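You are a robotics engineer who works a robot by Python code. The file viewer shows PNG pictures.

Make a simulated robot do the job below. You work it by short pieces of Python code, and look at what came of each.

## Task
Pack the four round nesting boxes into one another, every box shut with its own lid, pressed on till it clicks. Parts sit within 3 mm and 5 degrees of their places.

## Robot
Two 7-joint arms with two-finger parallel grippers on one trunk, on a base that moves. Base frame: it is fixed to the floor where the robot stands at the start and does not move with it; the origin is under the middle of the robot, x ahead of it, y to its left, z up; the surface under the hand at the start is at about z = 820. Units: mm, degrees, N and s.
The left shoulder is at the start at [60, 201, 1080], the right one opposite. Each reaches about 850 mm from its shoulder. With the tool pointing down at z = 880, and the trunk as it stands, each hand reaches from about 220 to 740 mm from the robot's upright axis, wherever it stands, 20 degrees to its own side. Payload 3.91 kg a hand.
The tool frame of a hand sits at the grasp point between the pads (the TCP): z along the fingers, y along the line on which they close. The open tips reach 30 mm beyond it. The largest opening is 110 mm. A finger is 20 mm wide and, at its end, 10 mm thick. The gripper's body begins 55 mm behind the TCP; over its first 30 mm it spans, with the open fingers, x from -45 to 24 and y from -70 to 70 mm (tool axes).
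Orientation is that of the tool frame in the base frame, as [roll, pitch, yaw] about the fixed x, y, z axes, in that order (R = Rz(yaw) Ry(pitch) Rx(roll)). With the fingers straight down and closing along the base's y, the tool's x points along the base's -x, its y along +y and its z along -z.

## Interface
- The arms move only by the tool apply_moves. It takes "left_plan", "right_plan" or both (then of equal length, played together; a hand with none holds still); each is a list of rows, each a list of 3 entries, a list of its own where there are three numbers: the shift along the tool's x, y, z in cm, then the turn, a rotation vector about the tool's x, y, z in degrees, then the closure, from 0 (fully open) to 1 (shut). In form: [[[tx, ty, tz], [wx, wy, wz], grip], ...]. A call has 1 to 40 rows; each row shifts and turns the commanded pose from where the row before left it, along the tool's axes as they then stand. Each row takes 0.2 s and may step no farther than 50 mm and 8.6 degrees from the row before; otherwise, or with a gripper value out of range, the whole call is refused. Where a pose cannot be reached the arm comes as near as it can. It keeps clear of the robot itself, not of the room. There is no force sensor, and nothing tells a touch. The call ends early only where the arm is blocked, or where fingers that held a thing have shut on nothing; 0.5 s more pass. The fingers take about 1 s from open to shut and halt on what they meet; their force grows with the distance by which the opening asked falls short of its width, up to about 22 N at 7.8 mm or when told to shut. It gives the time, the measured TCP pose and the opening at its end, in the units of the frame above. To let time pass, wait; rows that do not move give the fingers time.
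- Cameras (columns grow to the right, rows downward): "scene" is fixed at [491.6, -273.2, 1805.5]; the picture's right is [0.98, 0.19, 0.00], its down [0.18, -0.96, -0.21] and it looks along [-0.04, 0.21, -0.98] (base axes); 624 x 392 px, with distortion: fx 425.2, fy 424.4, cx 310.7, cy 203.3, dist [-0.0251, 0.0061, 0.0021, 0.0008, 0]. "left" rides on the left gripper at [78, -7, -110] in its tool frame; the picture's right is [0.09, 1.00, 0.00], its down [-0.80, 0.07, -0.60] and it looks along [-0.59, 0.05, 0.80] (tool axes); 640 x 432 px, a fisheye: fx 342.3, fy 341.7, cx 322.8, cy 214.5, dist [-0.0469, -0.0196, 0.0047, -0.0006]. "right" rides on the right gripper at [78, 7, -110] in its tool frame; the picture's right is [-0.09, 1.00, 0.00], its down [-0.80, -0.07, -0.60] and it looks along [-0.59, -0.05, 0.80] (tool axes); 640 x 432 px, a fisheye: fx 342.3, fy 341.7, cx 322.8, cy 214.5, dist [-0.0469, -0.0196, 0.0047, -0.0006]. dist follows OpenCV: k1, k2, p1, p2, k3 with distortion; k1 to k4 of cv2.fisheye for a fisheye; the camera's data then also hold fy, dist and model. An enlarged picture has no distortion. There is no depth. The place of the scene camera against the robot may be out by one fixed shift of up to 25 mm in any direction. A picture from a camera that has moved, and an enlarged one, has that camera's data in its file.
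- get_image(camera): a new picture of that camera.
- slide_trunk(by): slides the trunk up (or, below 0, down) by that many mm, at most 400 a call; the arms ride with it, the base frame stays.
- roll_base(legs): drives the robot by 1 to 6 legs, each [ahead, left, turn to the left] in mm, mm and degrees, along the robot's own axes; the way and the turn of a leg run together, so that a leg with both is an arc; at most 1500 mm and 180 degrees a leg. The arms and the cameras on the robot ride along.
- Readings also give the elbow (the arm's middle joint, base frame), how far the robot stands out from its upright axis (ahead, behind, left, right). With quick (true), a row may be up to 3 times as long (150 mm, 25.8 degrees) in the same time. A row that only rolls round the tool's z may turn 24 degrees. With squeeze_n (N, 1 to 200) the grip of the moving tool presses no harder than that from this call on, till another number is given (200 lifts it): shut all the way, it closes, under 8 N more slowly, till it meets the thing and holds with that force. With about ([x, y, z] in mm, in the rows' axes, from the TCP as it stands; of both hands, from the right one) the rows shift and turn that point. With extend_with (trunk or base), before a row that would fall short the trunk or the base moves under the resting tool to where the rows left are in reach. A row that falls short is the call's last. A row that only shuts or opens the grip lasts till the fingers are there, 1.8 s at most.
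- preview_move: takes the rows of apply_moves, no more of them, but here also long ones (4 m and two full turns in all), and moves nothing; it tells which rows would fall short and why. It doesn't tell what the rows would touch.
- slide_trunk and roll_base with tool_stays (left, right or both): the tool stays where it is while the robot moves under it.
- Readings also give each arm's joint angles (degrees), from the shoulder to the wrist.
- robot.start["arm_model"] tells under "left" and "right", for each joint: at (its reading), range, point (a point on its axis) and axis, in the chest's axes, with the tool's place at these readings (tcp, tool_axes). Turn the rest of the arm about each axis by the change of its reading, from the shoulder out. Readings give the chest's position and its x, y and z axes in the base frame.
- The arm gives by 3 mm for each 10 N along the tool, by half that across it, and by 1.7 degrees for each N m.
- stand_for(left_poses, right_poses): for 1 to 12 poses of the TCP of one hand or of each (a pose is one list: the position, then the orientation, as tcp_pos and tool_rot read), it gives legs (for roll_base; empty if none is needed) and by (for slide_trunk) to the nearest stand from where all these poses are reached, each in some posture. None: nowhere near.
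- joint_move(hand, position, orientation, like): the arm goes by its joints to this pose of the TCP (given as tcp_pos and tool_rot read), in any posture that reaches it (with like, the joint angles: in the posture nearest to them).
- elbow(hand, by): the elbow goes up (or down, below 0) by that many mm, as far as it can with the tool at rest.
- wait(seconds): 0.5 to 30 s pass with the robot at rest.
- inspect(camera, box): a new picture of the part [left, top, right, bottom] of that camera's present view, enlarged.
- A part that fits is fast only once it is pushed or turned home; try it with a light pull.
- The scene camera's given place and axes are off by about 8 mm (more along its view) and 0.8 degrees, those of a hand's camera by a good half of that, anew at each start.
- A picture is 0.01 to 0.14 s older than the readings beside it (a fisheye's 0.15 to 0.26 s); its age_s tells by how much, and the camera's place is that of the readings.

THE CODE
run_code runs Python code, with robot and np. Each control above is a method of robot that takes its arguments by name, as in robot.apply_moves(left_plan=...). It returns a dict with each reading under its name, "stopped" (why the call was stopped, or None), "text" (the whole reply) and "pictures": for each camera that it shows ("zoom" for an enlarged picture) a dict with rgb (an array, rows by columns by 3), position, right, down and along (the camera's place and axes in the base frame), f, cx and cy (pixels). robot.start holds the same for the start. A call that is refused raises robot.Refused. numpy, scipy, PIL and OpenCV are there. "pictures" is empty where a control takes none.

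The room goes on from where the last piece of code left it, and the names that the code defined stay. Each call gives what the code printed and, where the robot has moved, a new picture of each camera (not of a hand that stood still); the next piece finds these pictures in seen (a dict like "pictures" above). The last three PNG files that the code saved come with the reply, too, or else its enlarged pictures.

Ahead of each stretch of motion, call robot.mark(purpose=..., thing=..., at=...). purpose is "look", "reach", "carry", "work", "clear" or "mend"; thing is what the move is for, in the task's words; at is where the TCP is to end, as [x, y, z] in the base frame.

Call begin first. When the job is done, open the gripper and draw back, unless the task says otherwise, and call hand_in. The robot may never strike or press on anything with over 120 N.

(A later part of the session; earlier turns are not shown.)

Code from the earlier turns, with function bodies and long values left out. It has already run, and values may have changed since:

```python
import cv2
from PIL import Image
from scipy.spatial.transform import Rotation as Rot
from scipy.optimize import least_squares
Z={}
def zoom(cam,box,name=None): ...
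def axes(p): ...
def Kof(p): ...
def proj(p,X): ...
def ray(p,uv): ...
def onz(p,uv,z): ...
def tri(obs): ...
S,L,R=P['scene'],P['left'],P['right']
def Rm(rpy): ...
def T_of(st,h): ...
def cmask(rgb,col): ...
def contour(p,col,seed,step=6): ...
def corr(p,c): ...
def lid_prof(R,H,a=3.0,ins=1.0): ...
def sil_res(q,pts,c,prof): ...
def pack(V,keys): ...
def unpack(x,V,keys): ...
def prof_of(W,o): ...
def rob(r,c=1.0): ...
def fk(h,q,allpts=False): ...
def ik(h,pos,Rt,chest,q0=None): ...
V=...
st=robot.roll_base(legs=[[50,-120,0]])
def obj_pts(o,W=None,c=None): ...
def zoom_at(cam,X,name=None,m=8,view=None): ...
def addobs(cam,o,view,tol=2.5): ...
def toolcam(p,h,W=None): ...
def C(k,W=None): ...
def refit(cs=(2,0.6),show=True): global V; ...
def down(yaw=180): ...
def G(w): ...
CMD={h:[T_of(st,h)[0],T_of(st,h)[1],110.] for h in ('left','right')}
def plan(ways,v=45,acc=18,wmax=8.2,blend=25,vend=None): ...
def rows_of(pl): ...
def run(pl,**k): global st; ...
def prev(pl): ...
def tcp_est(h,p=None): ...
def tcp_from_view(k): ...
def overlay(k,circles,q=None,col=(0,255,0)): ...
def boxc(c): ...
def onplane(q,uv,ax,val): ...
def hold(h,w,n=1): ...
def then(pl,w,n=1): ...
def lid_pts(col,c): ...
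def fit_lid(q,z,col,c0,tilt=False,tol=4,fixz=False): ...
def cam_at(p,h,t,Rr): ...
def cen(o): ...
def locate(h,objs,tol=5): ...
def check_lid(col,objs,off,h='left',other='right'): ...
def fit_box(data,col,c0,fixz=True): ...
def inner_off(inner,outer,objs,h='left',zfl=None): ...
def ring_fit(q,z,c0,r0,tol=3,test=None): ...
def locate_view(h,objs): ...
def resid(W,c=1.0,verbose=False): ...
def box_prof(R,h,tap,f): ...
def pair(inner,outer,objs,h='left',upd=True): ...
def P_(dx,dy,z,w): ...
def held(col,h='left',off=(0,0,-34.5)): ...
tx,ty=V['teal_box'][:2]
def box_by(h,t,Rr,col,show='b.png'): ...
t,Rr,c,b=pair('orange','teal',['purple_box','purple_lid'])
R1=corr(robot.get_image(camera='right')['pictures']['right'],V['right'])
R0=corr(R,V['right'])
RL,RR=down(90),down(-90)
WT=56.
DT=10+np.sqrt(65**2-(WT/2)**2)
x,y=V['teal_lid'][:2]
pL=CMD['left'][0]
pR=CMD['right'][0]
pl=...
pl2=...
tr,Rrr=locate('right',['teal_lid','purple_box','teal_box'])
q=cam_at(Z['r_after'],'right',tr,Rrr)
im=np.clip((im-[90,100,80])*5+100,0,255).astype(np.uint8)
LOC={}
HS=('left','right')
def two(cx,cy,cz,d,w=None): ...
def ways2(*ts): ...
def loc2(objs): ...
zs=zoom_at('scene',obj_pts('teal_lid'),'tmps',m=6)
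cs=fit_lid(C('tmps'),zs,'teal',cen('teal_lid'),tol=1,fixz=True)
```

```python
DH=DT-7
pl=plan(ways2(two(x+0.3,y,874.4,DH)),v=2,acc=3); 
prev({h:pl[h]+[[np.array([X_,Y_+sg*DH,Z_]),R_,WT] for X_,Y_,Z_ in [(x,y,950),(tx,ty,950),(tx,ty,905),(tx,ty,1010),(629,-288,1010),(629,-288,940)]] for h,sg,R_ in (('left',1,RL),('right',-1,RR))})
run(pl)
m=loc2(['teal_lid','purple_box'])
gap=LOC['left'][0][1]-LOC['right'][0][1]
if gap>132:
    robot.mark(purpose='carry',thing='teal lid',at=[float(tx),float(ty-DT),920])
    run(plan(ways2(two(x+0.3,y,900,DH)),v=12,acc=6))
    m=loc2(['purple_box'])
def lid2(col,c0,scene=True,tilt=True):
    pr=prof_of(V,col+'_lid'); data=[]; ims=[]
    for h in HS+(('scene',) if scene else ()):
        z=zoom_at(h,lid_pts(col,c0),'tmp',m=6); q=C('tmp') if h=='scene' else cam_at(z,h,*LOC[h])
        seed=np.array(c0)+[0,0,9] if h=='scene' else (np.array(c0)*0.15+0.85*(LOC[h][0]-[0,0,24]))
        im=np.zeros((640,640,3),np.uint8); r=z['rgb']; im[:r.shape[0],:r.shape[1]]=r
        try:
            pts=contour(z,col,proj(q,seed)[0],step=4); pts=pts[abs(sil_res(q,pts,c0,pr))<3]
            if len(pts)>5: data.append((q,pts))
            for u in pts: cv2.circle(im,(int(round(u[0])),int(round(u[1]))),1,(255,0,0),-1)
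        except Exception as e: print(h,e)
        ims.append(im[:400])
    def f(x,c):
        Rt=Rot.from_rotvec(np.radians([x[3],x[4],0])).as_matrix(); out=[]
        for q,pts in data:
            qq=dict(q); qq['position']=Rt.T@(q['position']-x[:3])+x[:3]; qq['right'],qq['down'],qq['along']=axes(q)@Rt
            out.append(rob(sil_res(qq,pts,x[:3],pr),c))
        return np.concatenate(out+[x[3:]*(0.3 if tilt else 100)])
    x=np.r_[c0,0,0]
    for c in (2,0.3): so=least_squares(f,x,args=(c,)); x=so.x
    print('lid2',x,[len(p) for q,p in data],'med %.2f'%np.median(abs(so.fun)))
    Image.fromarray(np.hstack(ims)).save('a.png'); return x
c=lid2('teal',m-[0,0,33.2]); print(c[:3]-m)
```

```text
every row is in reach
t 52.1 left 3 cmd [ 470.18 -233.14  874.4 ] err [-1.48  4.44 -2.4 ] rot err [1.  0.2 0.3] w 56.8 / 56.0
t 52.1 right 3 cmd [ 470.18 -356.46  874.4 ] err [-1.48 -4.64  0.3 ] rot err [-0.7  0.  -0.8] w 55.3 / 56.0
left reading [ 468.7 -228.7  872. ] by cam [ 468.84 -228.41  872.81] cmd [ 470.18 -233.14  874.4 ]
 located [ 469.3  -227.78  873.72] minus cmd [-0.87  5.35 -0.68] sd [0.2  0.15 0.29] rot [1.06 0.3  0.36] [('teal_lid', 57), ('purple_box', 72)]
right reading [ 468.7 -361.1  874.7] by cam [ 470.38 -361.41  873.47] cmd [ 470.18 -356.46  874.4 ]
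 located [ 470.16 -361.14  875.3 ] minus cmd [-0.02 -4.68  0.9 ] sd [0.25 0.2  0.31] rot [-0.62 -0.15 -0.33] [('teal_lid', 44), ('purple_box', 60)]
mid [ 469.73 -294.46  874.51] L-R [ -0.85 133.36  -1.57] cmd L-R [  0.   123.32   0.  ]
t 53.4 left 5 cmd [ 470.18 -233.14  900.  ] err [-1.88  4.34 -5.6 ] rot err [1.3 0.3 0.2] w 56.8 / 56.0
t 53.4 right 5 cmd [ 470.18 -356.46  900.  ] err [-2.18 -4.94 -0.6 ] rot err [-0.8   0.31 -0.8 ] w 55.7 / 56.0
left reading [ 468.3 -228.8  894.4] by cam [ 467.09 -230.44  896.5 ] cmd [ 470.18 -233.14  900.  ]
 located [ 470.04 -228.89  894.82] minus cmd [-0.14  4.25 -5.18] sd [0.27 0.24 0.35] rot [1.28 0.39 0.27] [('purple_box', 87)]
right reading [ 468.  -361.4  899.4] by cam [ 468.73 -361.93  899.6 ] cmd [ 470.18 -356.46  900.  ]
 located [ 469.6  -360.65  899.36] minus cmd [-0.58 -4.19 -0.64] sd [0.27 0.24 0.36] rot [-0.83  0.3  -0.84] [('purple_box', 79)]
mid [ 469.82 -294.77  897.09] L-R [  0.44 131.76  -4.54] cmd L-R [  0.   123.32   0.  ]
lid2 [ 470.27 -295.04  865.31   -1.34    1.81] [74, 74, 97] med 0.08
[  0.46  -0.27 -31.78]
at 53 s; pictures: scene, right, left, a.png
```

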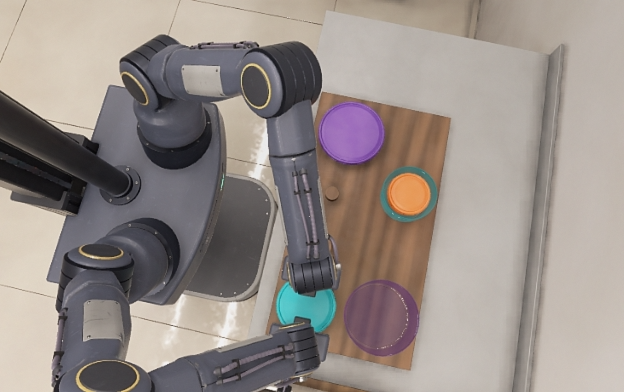

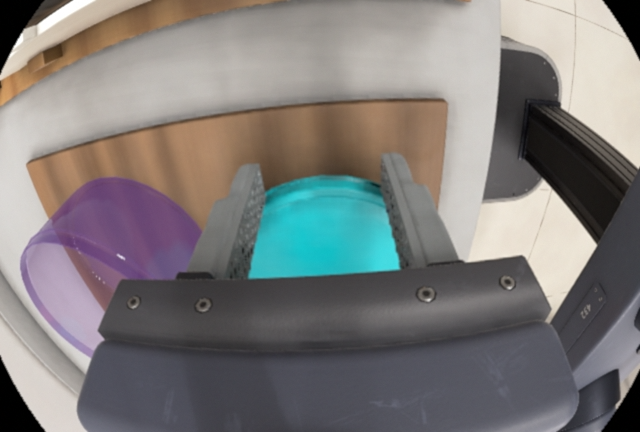

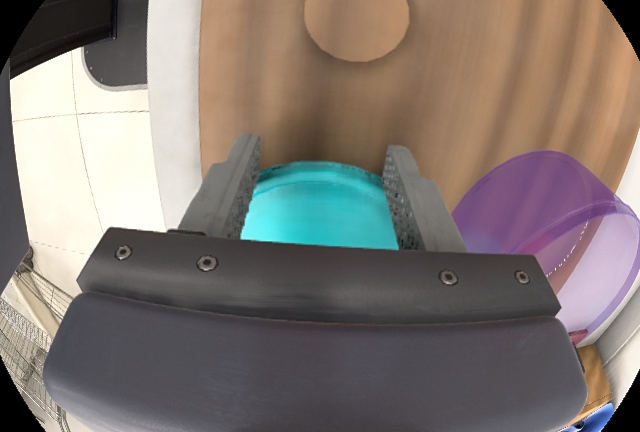

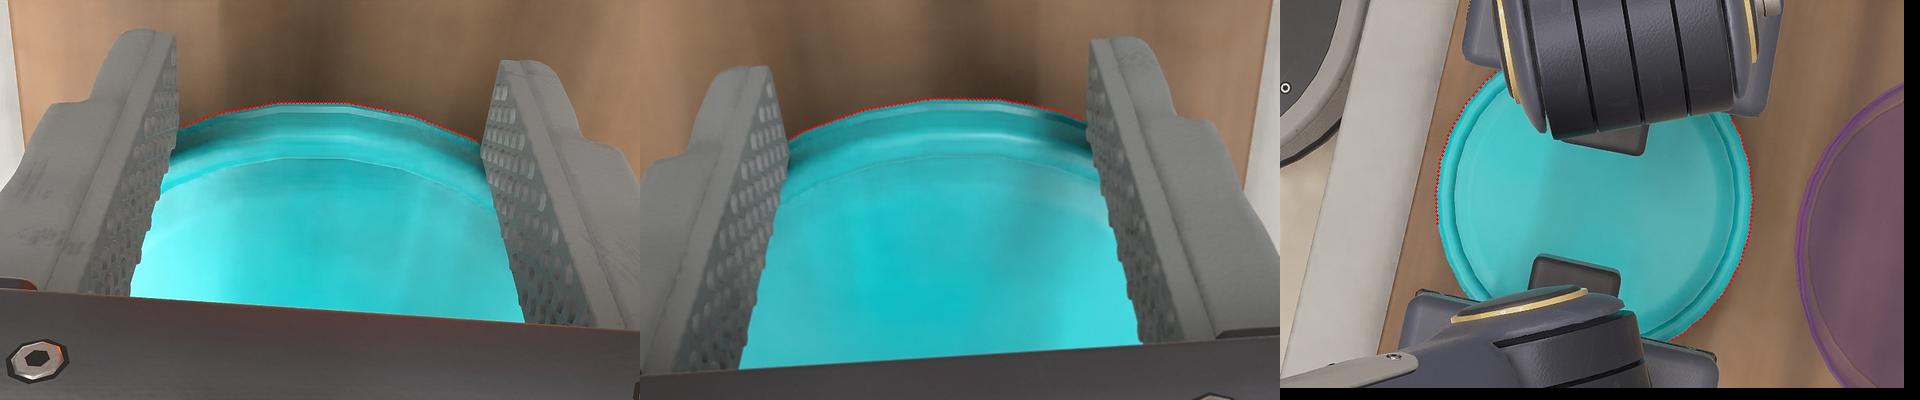

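```python
BZ=3.5
def two(cx,cy,cz,d,w=None): return {'left':([cx,cy+d,cz+BZ],None,w),'right':([cx,cy-d,cz],None,w)}
tx,ty=V['teal_box'][:2]
pl=plan(ways2(two(x,y,945,DH),two(x+15,y+30,972,DH),two(tx,ty,970,DH),two(tx,ty,933,DH)),v=30,acc=9,vend=6,blend=20)
run(pl)
m=loc2({'left':['purple_lid'],'right':['purple_lid','purple_box']})
c=lid2('teal',m-[0,0,32.5],tilt=False); print(c[:3]-m,'lid-box',c[:3]-cen('teal_box'))
```

```text
t 57.6 left 19 cmd [651.24  51.62 936.5 ] err [-1.54  5.18 -3.7 ] rot err [0.9 0.2 0.4] w 57.3 / 56.0
t 57.6 right 19 cmd [651.24 -71.7  933.  ] err [-1.94 -3.9  -0.4 ] rot err [-0.9   0.21 -0.8 ] w 55.7 / 56.0
left reading [649.7  56.8 932.8] by cam [649.44  56.86 934.71] cmd [651.24  51.62 936.5 ]
 located [649.72  56.85 935.09] minus cmd [-1.52  5.23 -1.41] sd [0.21 0.27 0.31] rot [0.97 0.24 0.39] [('purple_lid', 236)]
right reading [649.3 -75.6 932.6] by cam [650.08 -74.88 930.5 ] cmd [651.24 -71.7  933.  ]
purple_box fail -73 is not a number from 0 to 432
 located [648.9  -75.95 931.93] minus cmd [-2.34 -4.25 -1.07] sd [0.6  0.62 0.62] rot [-0.87  0.25 -0.79] [('purple_lid', 51)]
mid [649.31  -9.55 933.51] L-R [  0.82 132.8    3.16] cmd L-R [  0.   123.32   3.5 ]
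lid2 [650.22 -11.23 906.75   0.     0.  ] [66] med 0.08
[  0.91  -1.68 -26.76] lid-box [-1.02 -1.19 79.28]
at 58 s; pictures: scene, right, left, a.png
```

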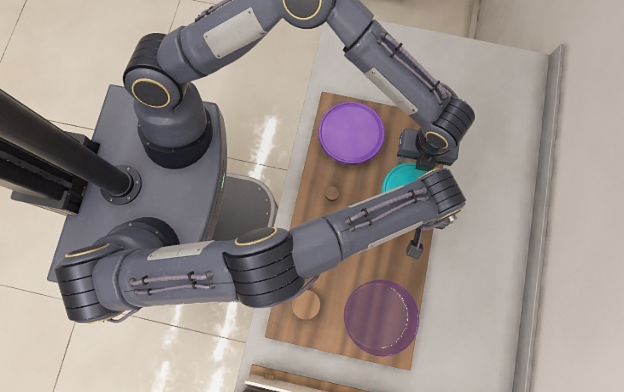

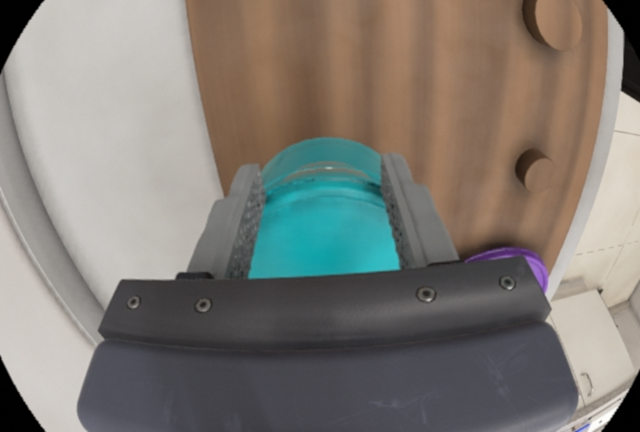

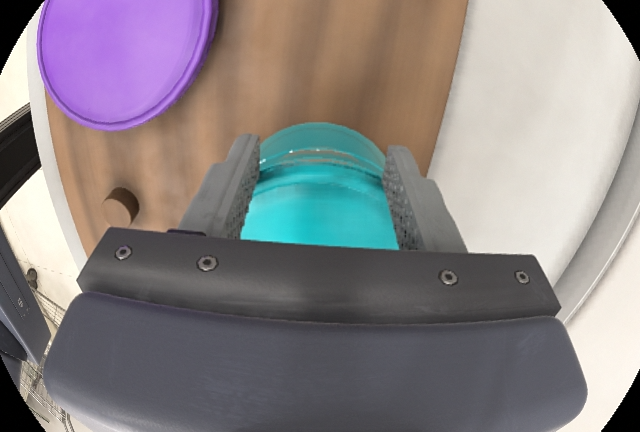

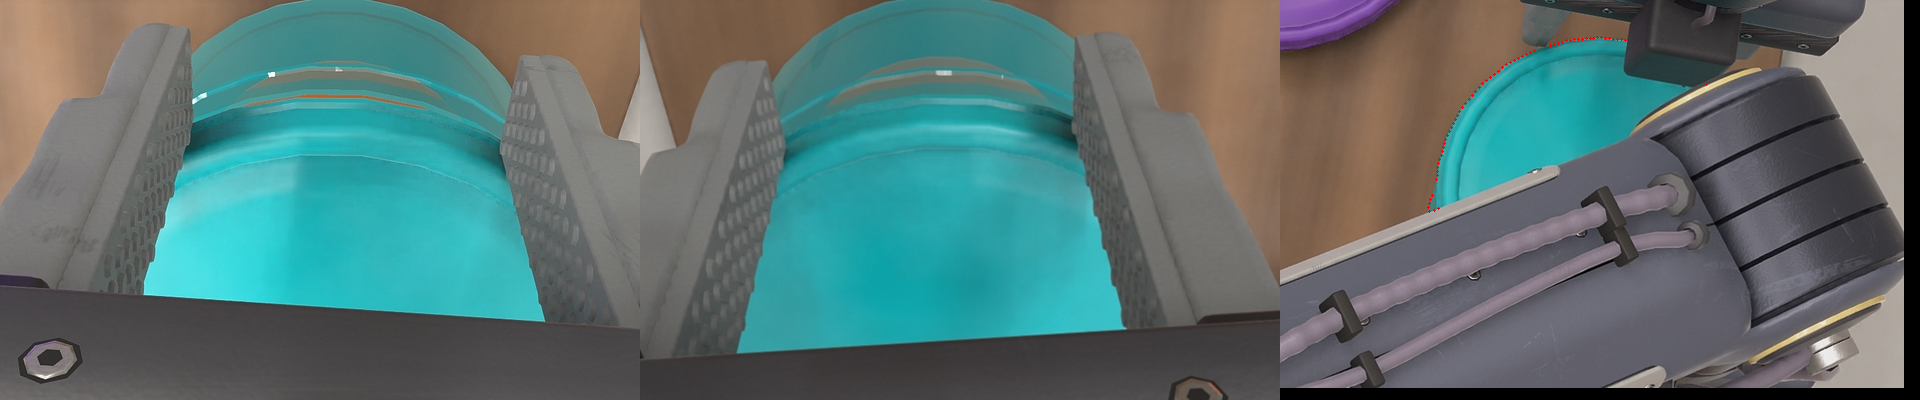

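```python
m=loc2({'left':['purple_lid','teal_box'],'right':['purple_lid','teal_box']})
zs=zoom_at('scene',lid_pts('teal',m-[0,0,32.5]),'tmps',m=6); cs=fit_lid(C('tmps'),zs,'teal',m-[0,0,32.5],tol=1,fixz=True); print('scene lid-box',cs-cen('teal_box'),'mid-box',m-cen('teal_box'))
ims=[]
for h in HS:
    k='tmp_'+h+'teal_box'; q=cam_at(Z[k],h,*LOC[h]); zf=LOC[h][0][2]-32.5
    ims.append(overlay(k,[(tx,ty,892.55,60.9),(tx,ty,892.55-9,61.5),(m[0]+0.45,m[1],zf,64.8)],q))
Image.fromarray(np.hstack(ims)).save('a.png')
```

```text
left reading [649.7  56.8 932.8] by cam [649.44  56.86 934.71] cmd [651.24  51.62 936.5 ]
 located [649.57  56.43 935.49] minus cmd [-1.67  4.81 -1.01] sd [0.15 0.18 0.24] rot [0.96 0.17 0.25] [('purple_lid', 235), ('teal_box', 72)]
right reading [649.3 -75.6 932.6] by cam [650.08 -74.88 930.5 ] cmd [651.24 -71.7  933.  ]
 located [649.59 -76.5  932.63] minus cmd [-1.66 -4.8  -0.37] sd [0.21 0.16 0.38] rot [-0.88  0.23 -0.76] [('purple_lid', 50), ('teal_box', 68)]
mid [649.58 -10.03 934.06] L-R [ -0.01 132.93   2.86] cmd L-R [  0.   123.32   3.5 ]
lid teal [650.99  -9.46 901.56] n 79 inl 58 med 0.12
scene lid-box [-0.25  0.57 74.09] mid-box [ -1.66   0.   106.59]
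at 58 s; pictures: a.png
```

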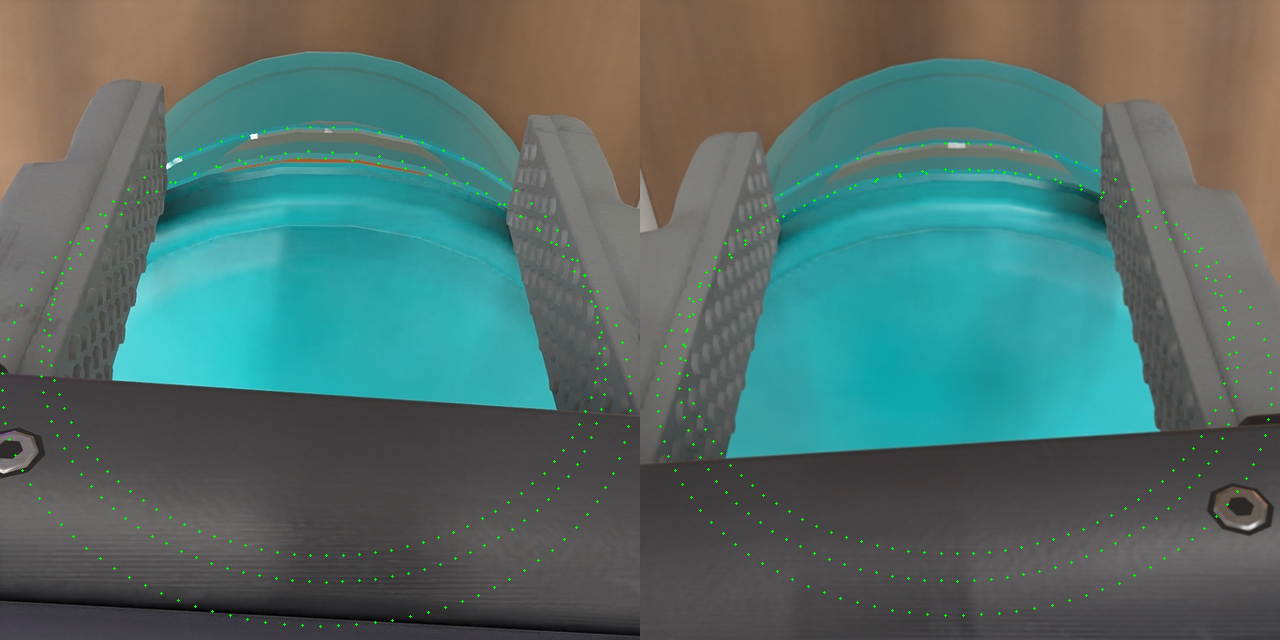

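```python
BZ=0.8
robot.mark(purpose='work',thing='teal lid',at=[float(tx),float(ty-66.5),918])
run(plan(ways2(two(tx+0.9,ty,926,DH),two(tx+0.9,ty,910,DH)),v=4.5,acc=4,blend=1))
m=loc2({'left':['purple_lid','teal_box'],'right':['purple_lid','teal_box']})
def lidedge(col,m,dz=-32.5):
    ims=[]
    for h in HS:
        t_,R_=LOC[h]; X=np.array([t_+R_@np.array([a,b_,30]) for a in (-22,14) for b_ in (-30,30)])
        z=zoom_at(h,X,'e'+h,m=2); q=cam_at(z,h,t_,R_); b0=cen(col+'_box'); zs_=b0[2]+V[col+'_box'][3]-7
        ims.append(overlay('e'+h,[(m[0]+0.45,m[1],zs_,V[col+'_lid'][2])],q,(255,0,0)))
    Image.fromarray(np.hstack(ims)).save('a.png')
lidedge('teal',m); print('flange by hands',m[2]-32.5,'seat',V['z0'][0]+V['teal_box'][3]-7)
```

```text
t 59.6 left 7 cmd [652.14  51.62 910.8 ] err [-0.04  7.18 -0.5 ] rot err [ 0.8 -0.2  0.2] w 56.7 / 56.0
t 59.6 right 7 cmd [652.14 -71.7  910.  ] err [-0.44 -3.8   4.7 ] rot err [-0.6  0.  -0.4] w 55.6 / 56.0
left reading [652.1  58.8 910.3] by cam [651.22  58.35 911.21] cmd [652.14  51.62 910.8 ]
 located [651.16  57.43 912.59] minus cmd [-0.98  5.8   1.79] sd [0.14 0.17 0.23] rot [ 0.9  -0.23 -0.06] [('purple_lid', 272), ('teal_box', 60)]
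right reading [651.7 -75.5 914.7] by cam [652.49 -74.77 912.38] cmd [652.14 -71.7  910.  ]
 located [651.07 -75.76 913.76] minus cmd [-1.07 -4.07  3.76] sd [0.21 0.16 0.38] rot [-0.68 -0.   -0.44] [('purple_lid', 42), ('teal_box', 61)]
mid [651.12  -9.17 913.17] L-R [  0.09 133.19  -1.17] cmd L-R [  0.   123.32   0.8 ]
flange by hands 880.6746569384873 seat 885.5516350916571
at 60 s; pictures: scene, right, left, a.png
```

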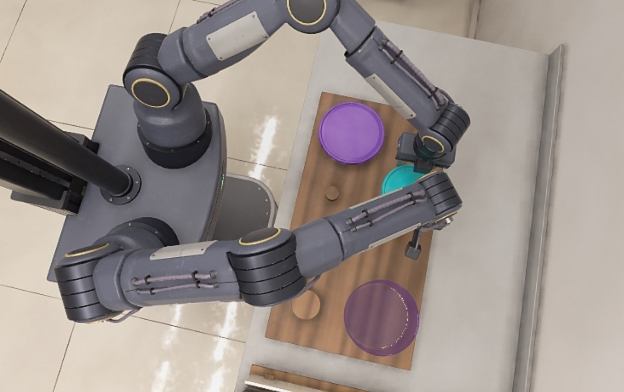

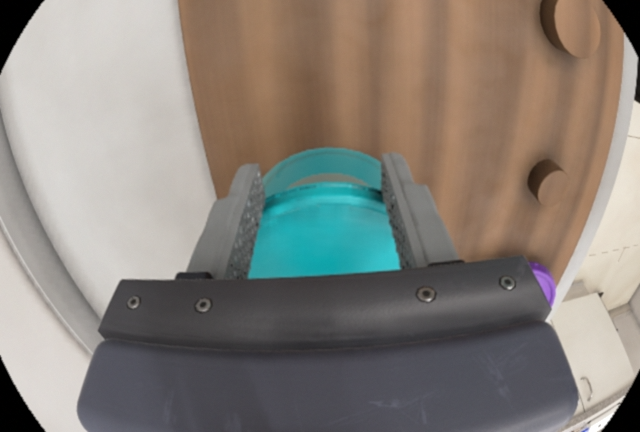

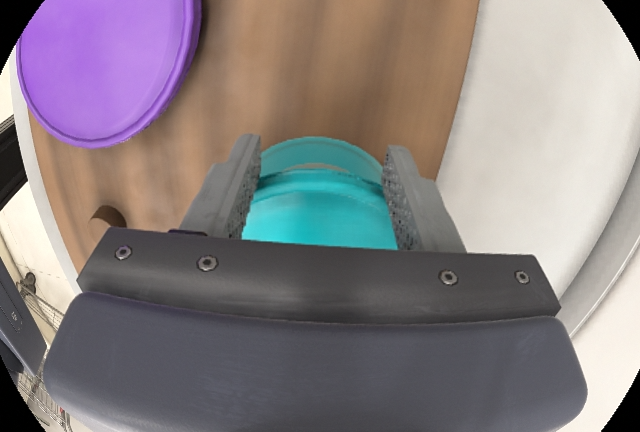

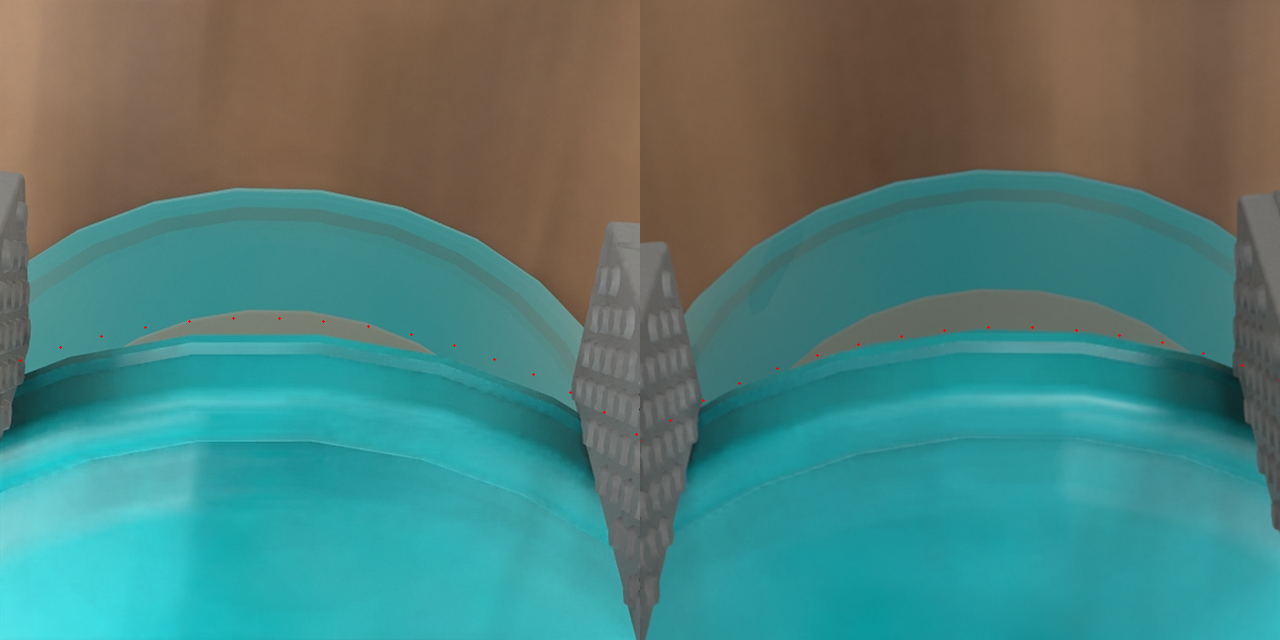

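```python
def edge_z(col,uvL,uvR):
    Rl=V[col+'_lid'][2]; qL=cam_at(Z['eleft'],'left',*LOC['left']); qR=cam_at(Z['eright'],'right',*LOC['right'])
    def f(x): return np.r_[np.hypot(*(onz(qL,uvL,x[2])[:,:2]-x[:2]).T)-Rl,np.hypot(*(onz(qR,uvR,x[2])[:,:2]-x[:2]).T)-Rl]
    so=least_squares(f,(LOC['left'][0]+LOC['right'][0])/2-[0,0,30]); print(so.x,so.fun); return so.x
e=edge_z('teal',[(40,366),(110,347),(190,337),(270,336),(340,337),(435,355),(510,381),(565,407)],[(80,395),(150,368),(250,340),(350,332),(440,333),(545,352),(590,366)])
print('seat',V['z0'][0]+V['teal_box'][3]-7)
```

```text
[651.41  -9.87 887.59] [ 0.15  0.17 -0.06 -0.28  0.14  0.11 -0.06 -0.17  0.09 -0.07  0.23 -0.06  0.1  -0.09 -0.22]
seat 885.5516350916571
at 60 s; pictures: none, as the robot has not moved
```

```python
BZ=1.0; X0=tx+0.9
robot.mark(purpose='work',thing='teal lid',at=[float(tx),float(ty-60),925.5])
run(plan(ways2(two(X0,ty,913,71.5),two(X0,ty,937,71.5),two(X0,ty,937,59.5),two(X0,ty,916.5,59.5)),v=9,acc=5,vend=3,blend=4))
m=loc2({'left':['purple_lid','teal_box'],'right':['purple_lid','teal_box']})
lidedge('teal',m); print('flange by tips',m[2]-40,'seat',V['z0'][0]+V['teal_box'][3]-7)
```

```text
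t 61.7 left 10 cmd [652.14  49.46 917.5 ] err [-0.74  1.14  6.8 ] rot err [ 0.1 -0.3 -0.2] w 54.8 / 56.0
t 61.7 right 10 cmd [652.14 -69.54 916.5 ] err [-0.84  1.94  9.  ] rot err [ 0.1 -0.1 -0.1] w 55.1 / 56.0
left reading [651.4  50.6 924.3] by cam [650.76  49.17 925.99] cmd [652.14  49.46 917.5 ]
 located [651.01  49.93 926.63] minus cmd [-1.13  0.47  9.13] sd [0.16 0.18 0.25] rot [ 0.14 -0.33 -0.27] [('purple_lid', 268), ('teal_box', 67)]
right reading [651.3 -67.6 925.5] by cam [649.75 -68.   924.17] cmd [652.14 -69.54 916.5 ]
 located [650.15 -68.44 925.98] minus cmd [-1.99  1.09  9.48] sd [0.2  0.15 0.37] rot [ 0.11 -0.09 -0.11] [('purple_lid', 53), ('teal_box', 72)]
mid [650.58  -9.25 926.3 ] L-R [  0.86 118.37   0.65] cmd L-R [  0. 119.   1.]
flange by tips 886.3029715239567 seat 885.5516350916571
at 62 s; pictures: scene, right, left, a.png
```

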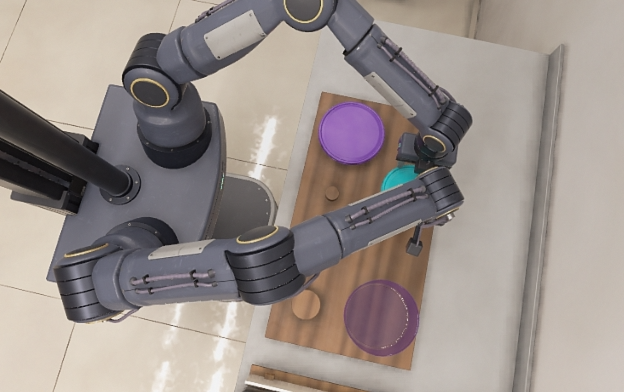

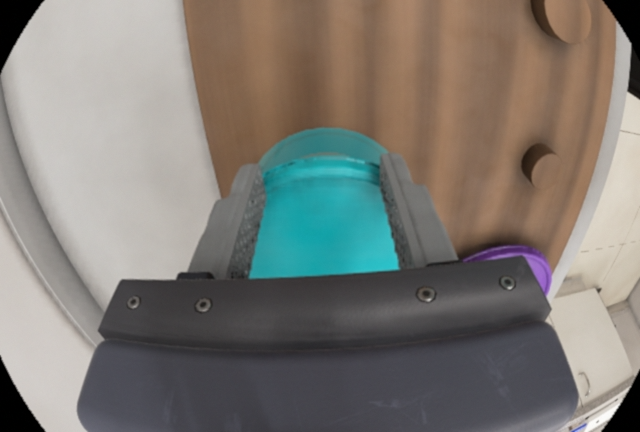

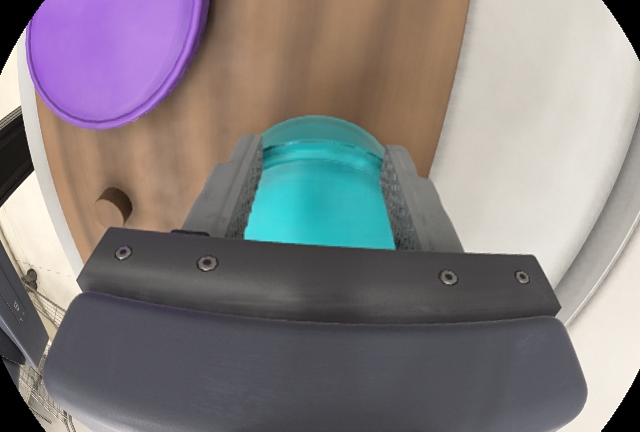

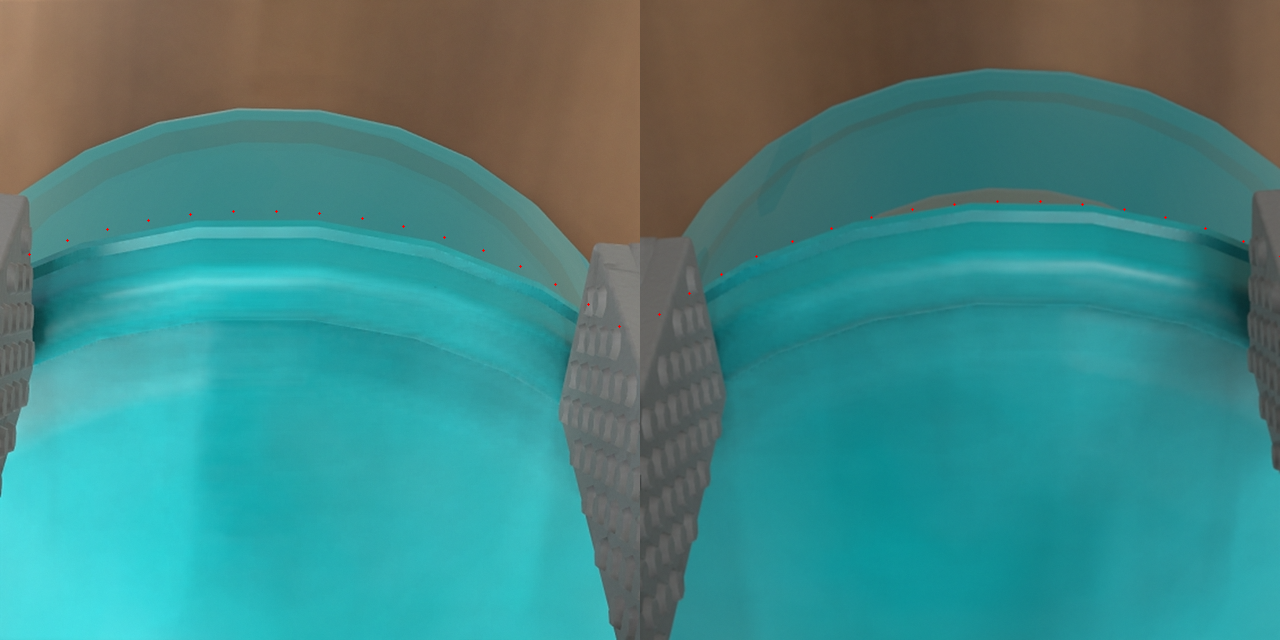

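```python
e=edge_z('teal',[(45,260),(115,237),(200,222),(265,220),(330,220),(430,240),(510,274),(560,302)],[(80,285),(150,250),(260,216),(370,204),(450,207),(545,228),(595,246)])
robot.mark(purpose='reach',thing='teal box',at=[float(tx),float(ty-66.5),921])
X0=tx+0.7; Y0=ty-0.2; BZ=1.0
run(plan(ways2(two(X0,ty,937,59.5),two(X0,Y0,937,73),two(X0,Y0,921,73)),v=9,acc=6,vend=3,blend=3))
m=loc2({'left':['purple_lid','teal_box'],'right':['purple_lid','teal_box']})
lidedge('teal',m)
```

```text
[650.69  -9.52 887.53] [-0.42 -0.14  0.07  0.04  0.49  0.41 -0.17 -0.45 -0.41 -0.14  0.23  0.34  0.37 -0.12 -0.44]
t 64.4 left 8 cmd [651.94  62.76 922.  ] err [-1.44 -0.36 -2.1 ] rot err [ 0.   0.  -0.1] w 54.8 / 56.0
t 64.4 right 8 cmd [651.94 -83.24 921.  ] err [-1.44 -1.66  1.5 ] rot err [ 0.1  0.2 -0.1] w 55.2 / 56.0
left reading [650.5  62.4 919.9] by cam [650.64  61.77 919.93] cmd [651.94  62.76 922.  ]
 located [649.95  62.27 921.66] minus cmd [-1.99 -0.5  -0.34] sd [0.15 0.18 0.23] rot [ 0.07 -0.04 -0.28] [('purple_lid', 244), ('teal_box', 63)]
right reading [650.5 -84.9 922.5] by cam [651.3  -81.96 920.48] cmd [651.94 -83.24 921.  ]
 located [649.94 -82.4  922.02] minus cmd [-2.    0.84  1.02] sd [0.21 0.18 0.4 ] rot [ 0.07  0.17 -0.01] [('purple_lid', 31), ('teal_box', 64)]
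mid [649.95 -10.07 921.84] L-R [  0.   144.67  -0.36] cmd L-R [  0. 146.   1.]
at 64 s; pictures: scene, right, left, a.png
```

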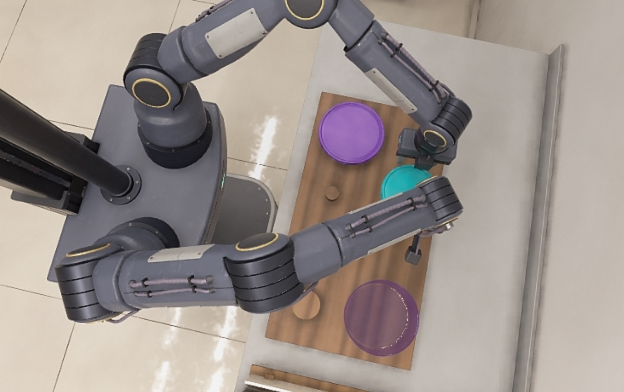

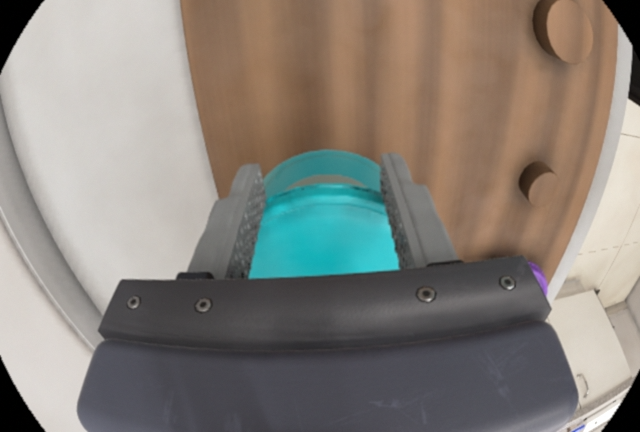

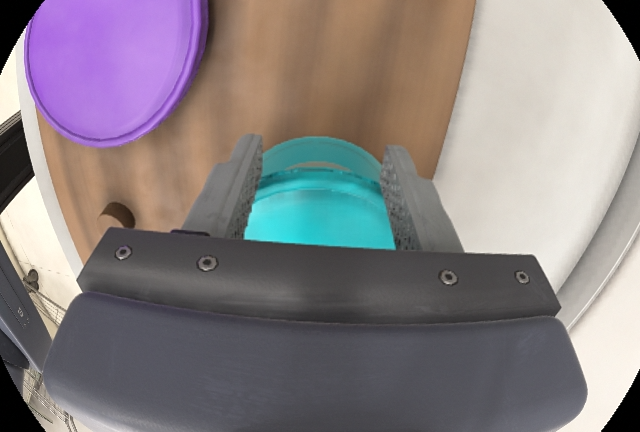

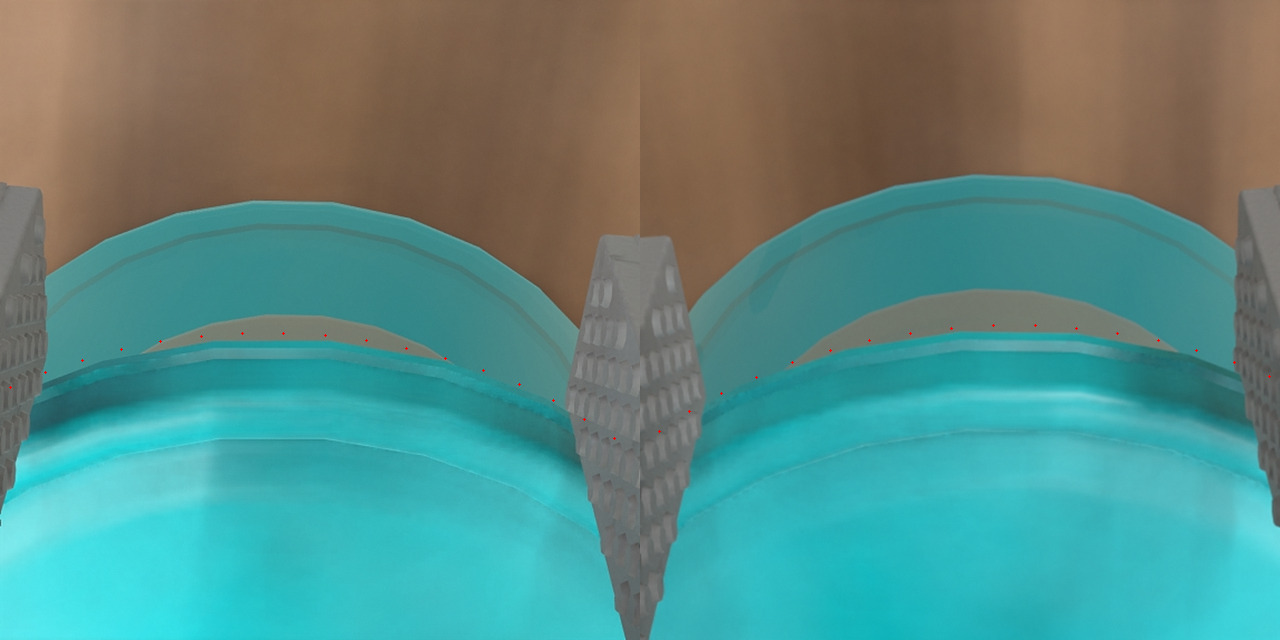

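```python
X0=tx+1.2; BZ=1.5
run(plan(ways2(two(X0,Y0,919.3,70),two(X0,Y0,919.3,DH+0.3)),v=4,acc=3,blend=1))
m=loc2({'left':['purple_lid','teal_box'],'right':['purple_lid','teal_box']}); mg=m.copy(); LG={h:LOC[h][0].copy() for h in HS}
lidedge('teal',m); im0=np.hstack([Z['eleft']['rgb'],Z['eright']['rgb']])
robot.mark(purpose='work',thing='teal box',at=[float(tx),float(ty-66.5),940])
BZ=3
run(plan(ways2(two(X0,Y0,943,DH+0.3)),v=10,acc=5))
m=loc2({'left':['purple_lid'],'right':['purple_lid']})
lidedge('teal',m); Image.fromarray(np.vstack([im0[100:520],np.hstack([Z['eleft']['rgb'],Z['eright']['rgb']])[100:520]])).save('a.png')
```

```text
t 65.4 left 5 cmd [652.44  51.72 920.8 ] err [-2.74  6.58 -3.8 ] rot err [ 0.6 -0.1  0.1] w 54.7 / 56.0
t 65.4 right 5 cmd [652.44 -72.2  919.3 ] err [-1.44 -4.9   1.4 ] rot err [-0.6  0.2 -0.5] w 55.0 / 56.0
left reading [649.7  58.3 917. ] by cam [649.98  56.69 919.17] cmd [652.44  51.72 920.8 ]
 located [650.55  56.6  919.09] minus cmd [-1.89  4.88 -1.71] sd [0.15 0.17 0.24] rot [0.58 0.04 0.2 ] [('purple_lid', 261), ('teal_box', 62)]
right reading [651.  -77.1 920.7] by cam [650.74 -76.71 918.96] cmd [652.44 -72.2  919.3 ]
 located [650.33 -76.64 921.64] minus cmd [-2.11 -4.45  2.34] sd [0.22 0.17 0.4 ] rot [-0.64  0.13 -0.05] [('purple_lid', 38), ('teal_box', 62)]
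mid [650.44 -10.02 920.36] L-R [  0.23 133.24  -2.56] cmd L-R [  0.   123.92   1.5 ]
t 66.8 left 5 cmd [652.44  51.72 946.  ] err [-2.84  4.98 -3.2 ] rot err [0.8 0.  0.3] w 54.7 / 56.0
t 66.8 right 5 cmd [652.44 -72.2  943.  ] err [-2.14 -5.    0.  ] rot err [-0.9  0.2 -0.5] w 55.1 / 56.0
left reading [649.6  56.7 942.8] by cam [649.68  54.61 945.49] cmd [652.44  51.72 946.  ]
 located [650.4   56.37 943.81] minus cmd [-2.04  4.65 -2.19] sd [0.21 0.27 0.32] rot [0.85 0.06 0.28] [('purple_lid', 231)]
right reading [650.3 -77.2 943. ] by cam [650.87 -77.42 942.5 ] cmd [652.44 -72.2  943.  ]
 located [650.69 -77.59 942.29] minus cmd [-1.75 -5.4  -0.71] sd [0.55 0.57 0.63] rot [-0.87  0.25 -0.43] [('purple_lid', 53)]
mid [650.55 -10.61 943.05] L-R [ -0.3  133.96   1.52] cmd L-R [  0.   123.92   3.  ]
at 67 s; pictures: scene, right, left, a.png
```

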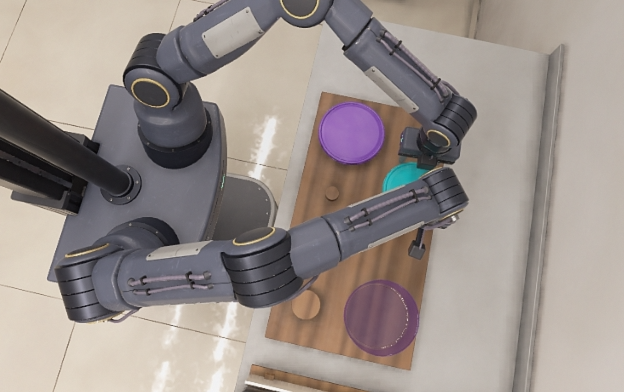

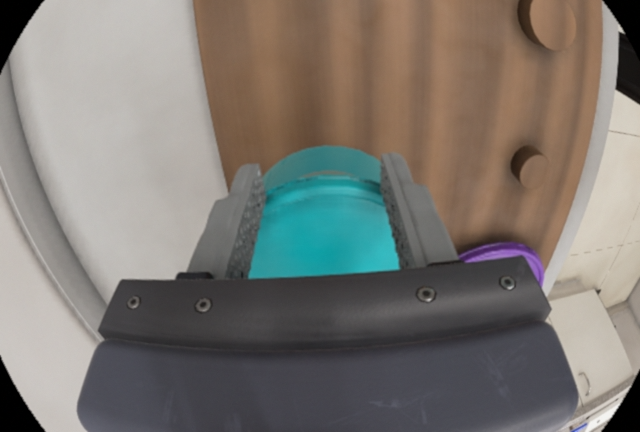

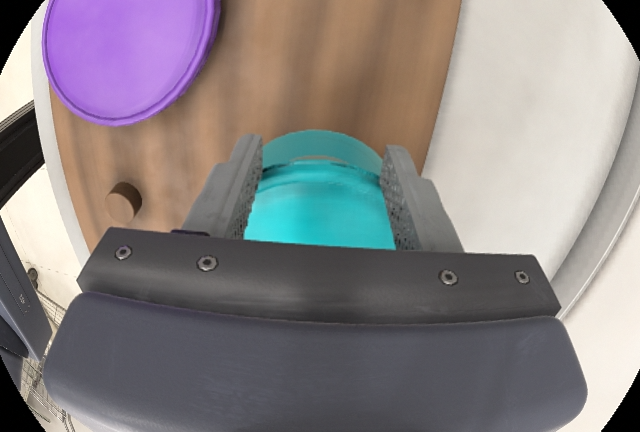

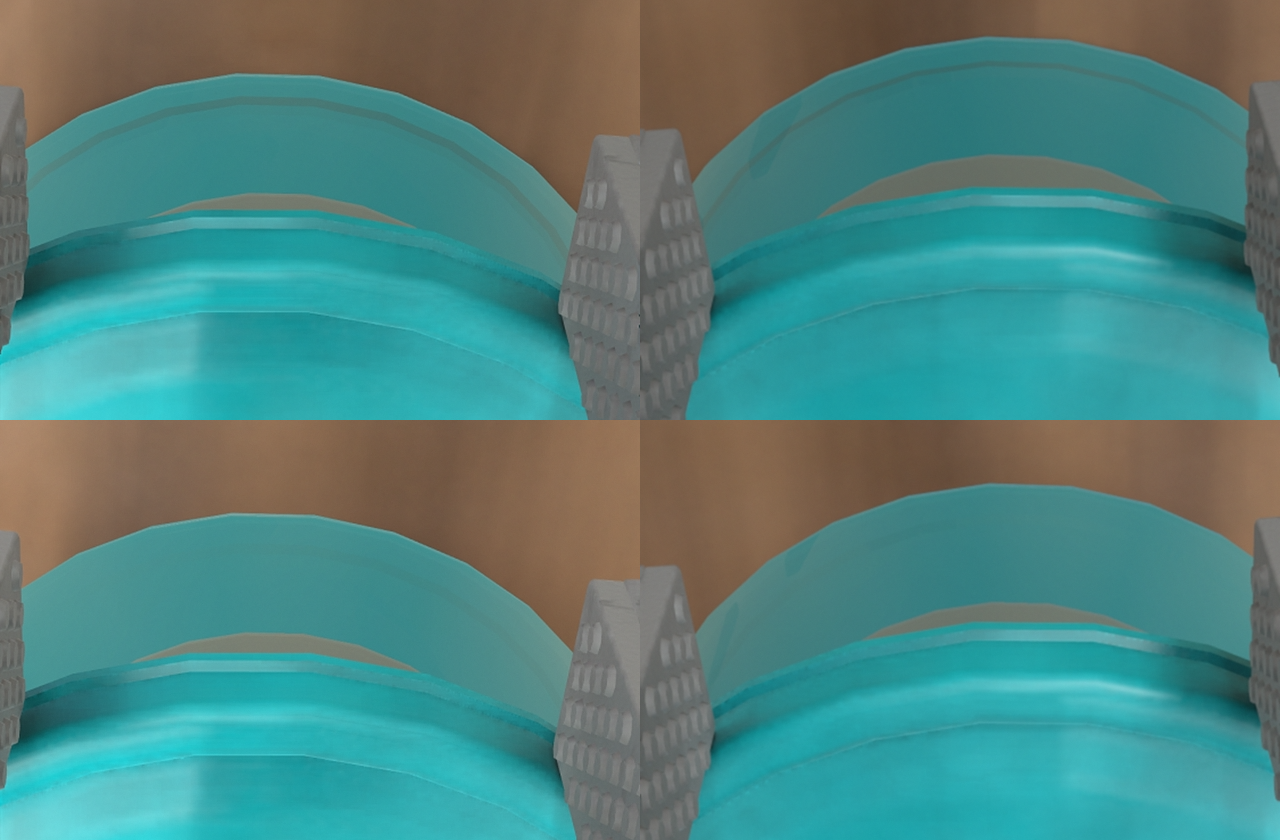

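```python
px,py=V['purple_box'][:2]; BZ=-0.8; D2=DH+0.3; X1,Y1=px+1.2,py-0.1
robot.mark(purpose='carry',thing='teal box',at=[float(px),float(py-66.5),942])
pl=plan(ways2(two(X0,Y0,1022,D2),two(X1,Y1,1020,D2),two(X1,Y1,952,D2)),v=28,acc=8,vend=5,blend=24)
prev(pl); run(pl)
m=loc2(['purple_box']); print('mid-purple',m-cen('purple_box'))
Image.fromarray(np.hstack([overlay('tmp_'+h+'purple_box',boxc('purple'),cam_at(Z['tmp_'+h+'purple_box'],h,*LOC[h])) for h in HS])).save('a.png')
```

```text
every row is in reach
t 71.2 left 20 cmd [ 630.23 -226.52  951.2 ] err [-2.43  2.92 -2.  ] rot err [1.  0.2 0.1] w 55.1 / 56.0
t 71.2 right 20 cmd [ 630.23 -350.44  952.  ] err [-2.23 -7.56  0.3 ] rot err [-0.8  0.1 -0.7] w 55.6 / 56.0
left reading [ 627.8 -223.6  949.2] by cam [ 627.79 -225.11  948.46] cmd [ 630.23 -226.52  951.2 ]
 located [ 627.32 -224.07  950.23] minus cmd [-2.9   2.46 -0.97] sd [0.18 0.2  0.67] rot [0.94 0.19 0.05] [('purple_box', 109)]
right reading [ 628.  -358.   952.3] by cam [ 627.76 -357.92  950.27] cmd [ 630.23 -350.44  952.  ]
 located [ 626.84 -357.25  953.83] minus cmd [-3.39 -6.81  1.83] sd [0.18 0.21 0.63] rot [-0.7   0.19 -0.68] [('purple_box', 118)]
mid [ 627.08 -290.66  952.03] L-R [  0.49 133.18  -3.59] cmd L-R [  0.   123.92  -0.8 ]
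mid-purple [ -1.95  -2.27 124.56]
at 71 s; pictures: scene, right, left, a.png
```

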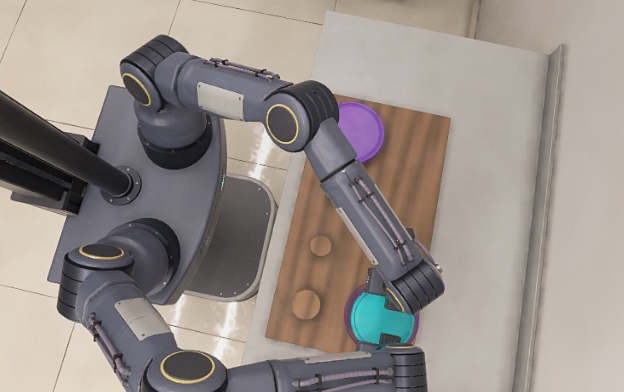

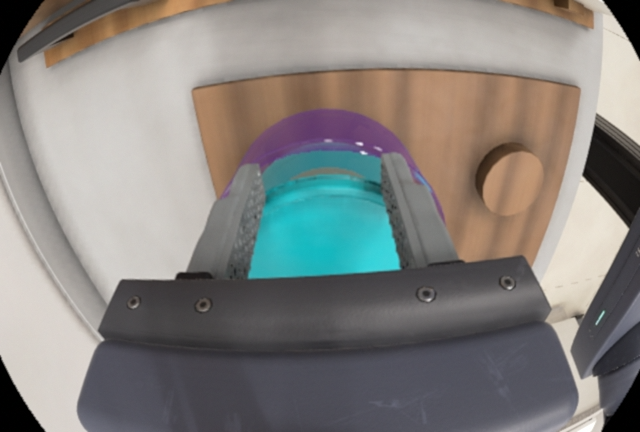

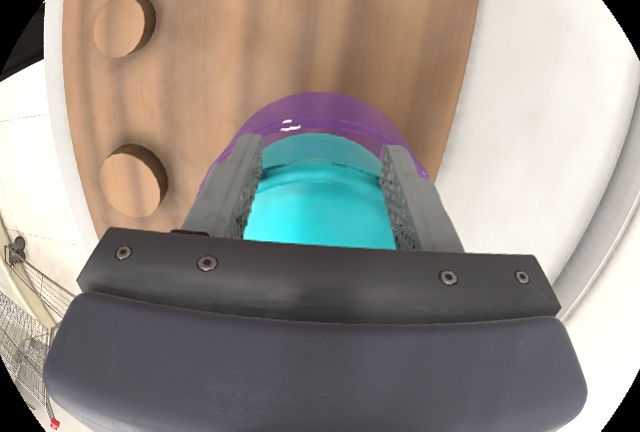

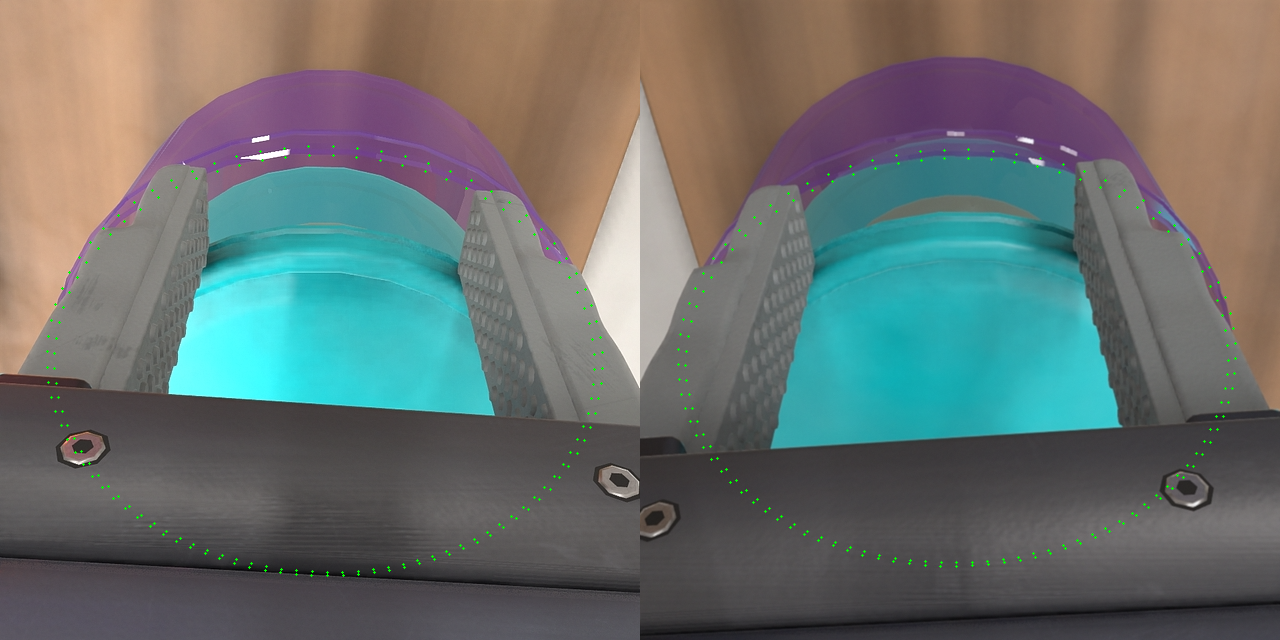

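```python
def scene_lid(col,c0,ref,show='b.png'):
    zs=zoom_at('scene',obj_pts(ref),'tmps',m=4); q=C('tmps'); pr=prof_of(V,col+'_lid')
    pts=np.concatenate([contour(zs,col,proj(q,np.array(c0)+[dx,0,9])[0],step=3) for dx in (-50,50)]); pts=pts[abs(sil_res(q,pts,c0,pr))<3.5]
    x=np.array(c0[:2])
    for cc in (1.5,0.3): so=least_squares(lambda x:rob(sil_res(q,pts,np.r_[x,c0[2]],pr),cc),x); x=so.x
    print('scene lid',x,'minus',ref,x-V[ref][:2],len(pts),'med %.2f'%np.median(abs(so.fun)))
    if show: Image.fromarray(overlay('tmps',boxc(ref.split('_')[0])+[(x[0],x[1],c0[2]+1,V[col+'_lid'][2])])).save(show)
    return x
cs=scene_lid('teal',m-[0,0,34],'purple_box')
dx=px-(cs[0]+m[0]+0.7)/2; dy=py-(cs[1]+m[1])/2; print(dx,dy)
X1+=dx; Y1+=dy*0.8; BZ=-0.3; D2=63.3
run(plan(ways2(two(X1,Y1,943,D2)),v=4,acc=3))
m=loc2(['purple_box']); print('mid-purple',m-cen('purple_box'),'left tips over rim',LOC['left'][0][2]-30-908.4)
cs=scene_lid('teal',m-[0,0,34],'purple_box')
```

```text
scene lid [ 628.15 -290.96] minus purple_box [-0.87 -2.57] 198 med 0.09
1.0591861056201424 2.4243685773460584
t 72.1 left 4 cmd [ 631.28 -223.24  942.7 ] err [-2.08  0.54 -3.5 ] rot err [0.8 0.1 0.1] w 55.3 / 56.0
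t 72.1 right 4 cmd [ 631.28 -349.84  943.  ] err [-2.18 -6.76  0.4 ] rot err [-0.6  0.2 -0.5] w 55.6 / 56.0
left reading [ 629.2 -222.7  939.2] by cam [ 628.38 -223.62  939.38] cmd [ 631.28 -223.24  942.7 ]
 located [ 628.49 -222.82  940.79] minus cmd [-2.8   0.42 -1.91] sd [0.2  0.24 0.77] rot [0.81 0.12 0.09] [('purple_box', 89)]
right reading [ 629.1 -356.6  943.4] by cam [ 629.01 -355.2   941.31] cmd [ 631.28 -349.84  943.  ]
 located [ 628.2  -355.63  944.88] minus cmd [-3.09 -5.79  1.88] sd [0.18 0.22 0.59] rot [-0.62  0.17 -0.5 ] [('purple_box', 110)]
mid [ 628.34 -289.23  942.84] L-R [  0.29 132.81  -4.08] cmd L-R [  0.  126.6  -0.3]
mid-purple [ -0.68  -0.85 115.37] left tips over rim 2.393352002784127
scene lid [ 629.13 -289.18] minus purple_box [ 0.1  -0.79] 200 med 0.07
at 72 s; pictures: scene, right, left, b.png
```

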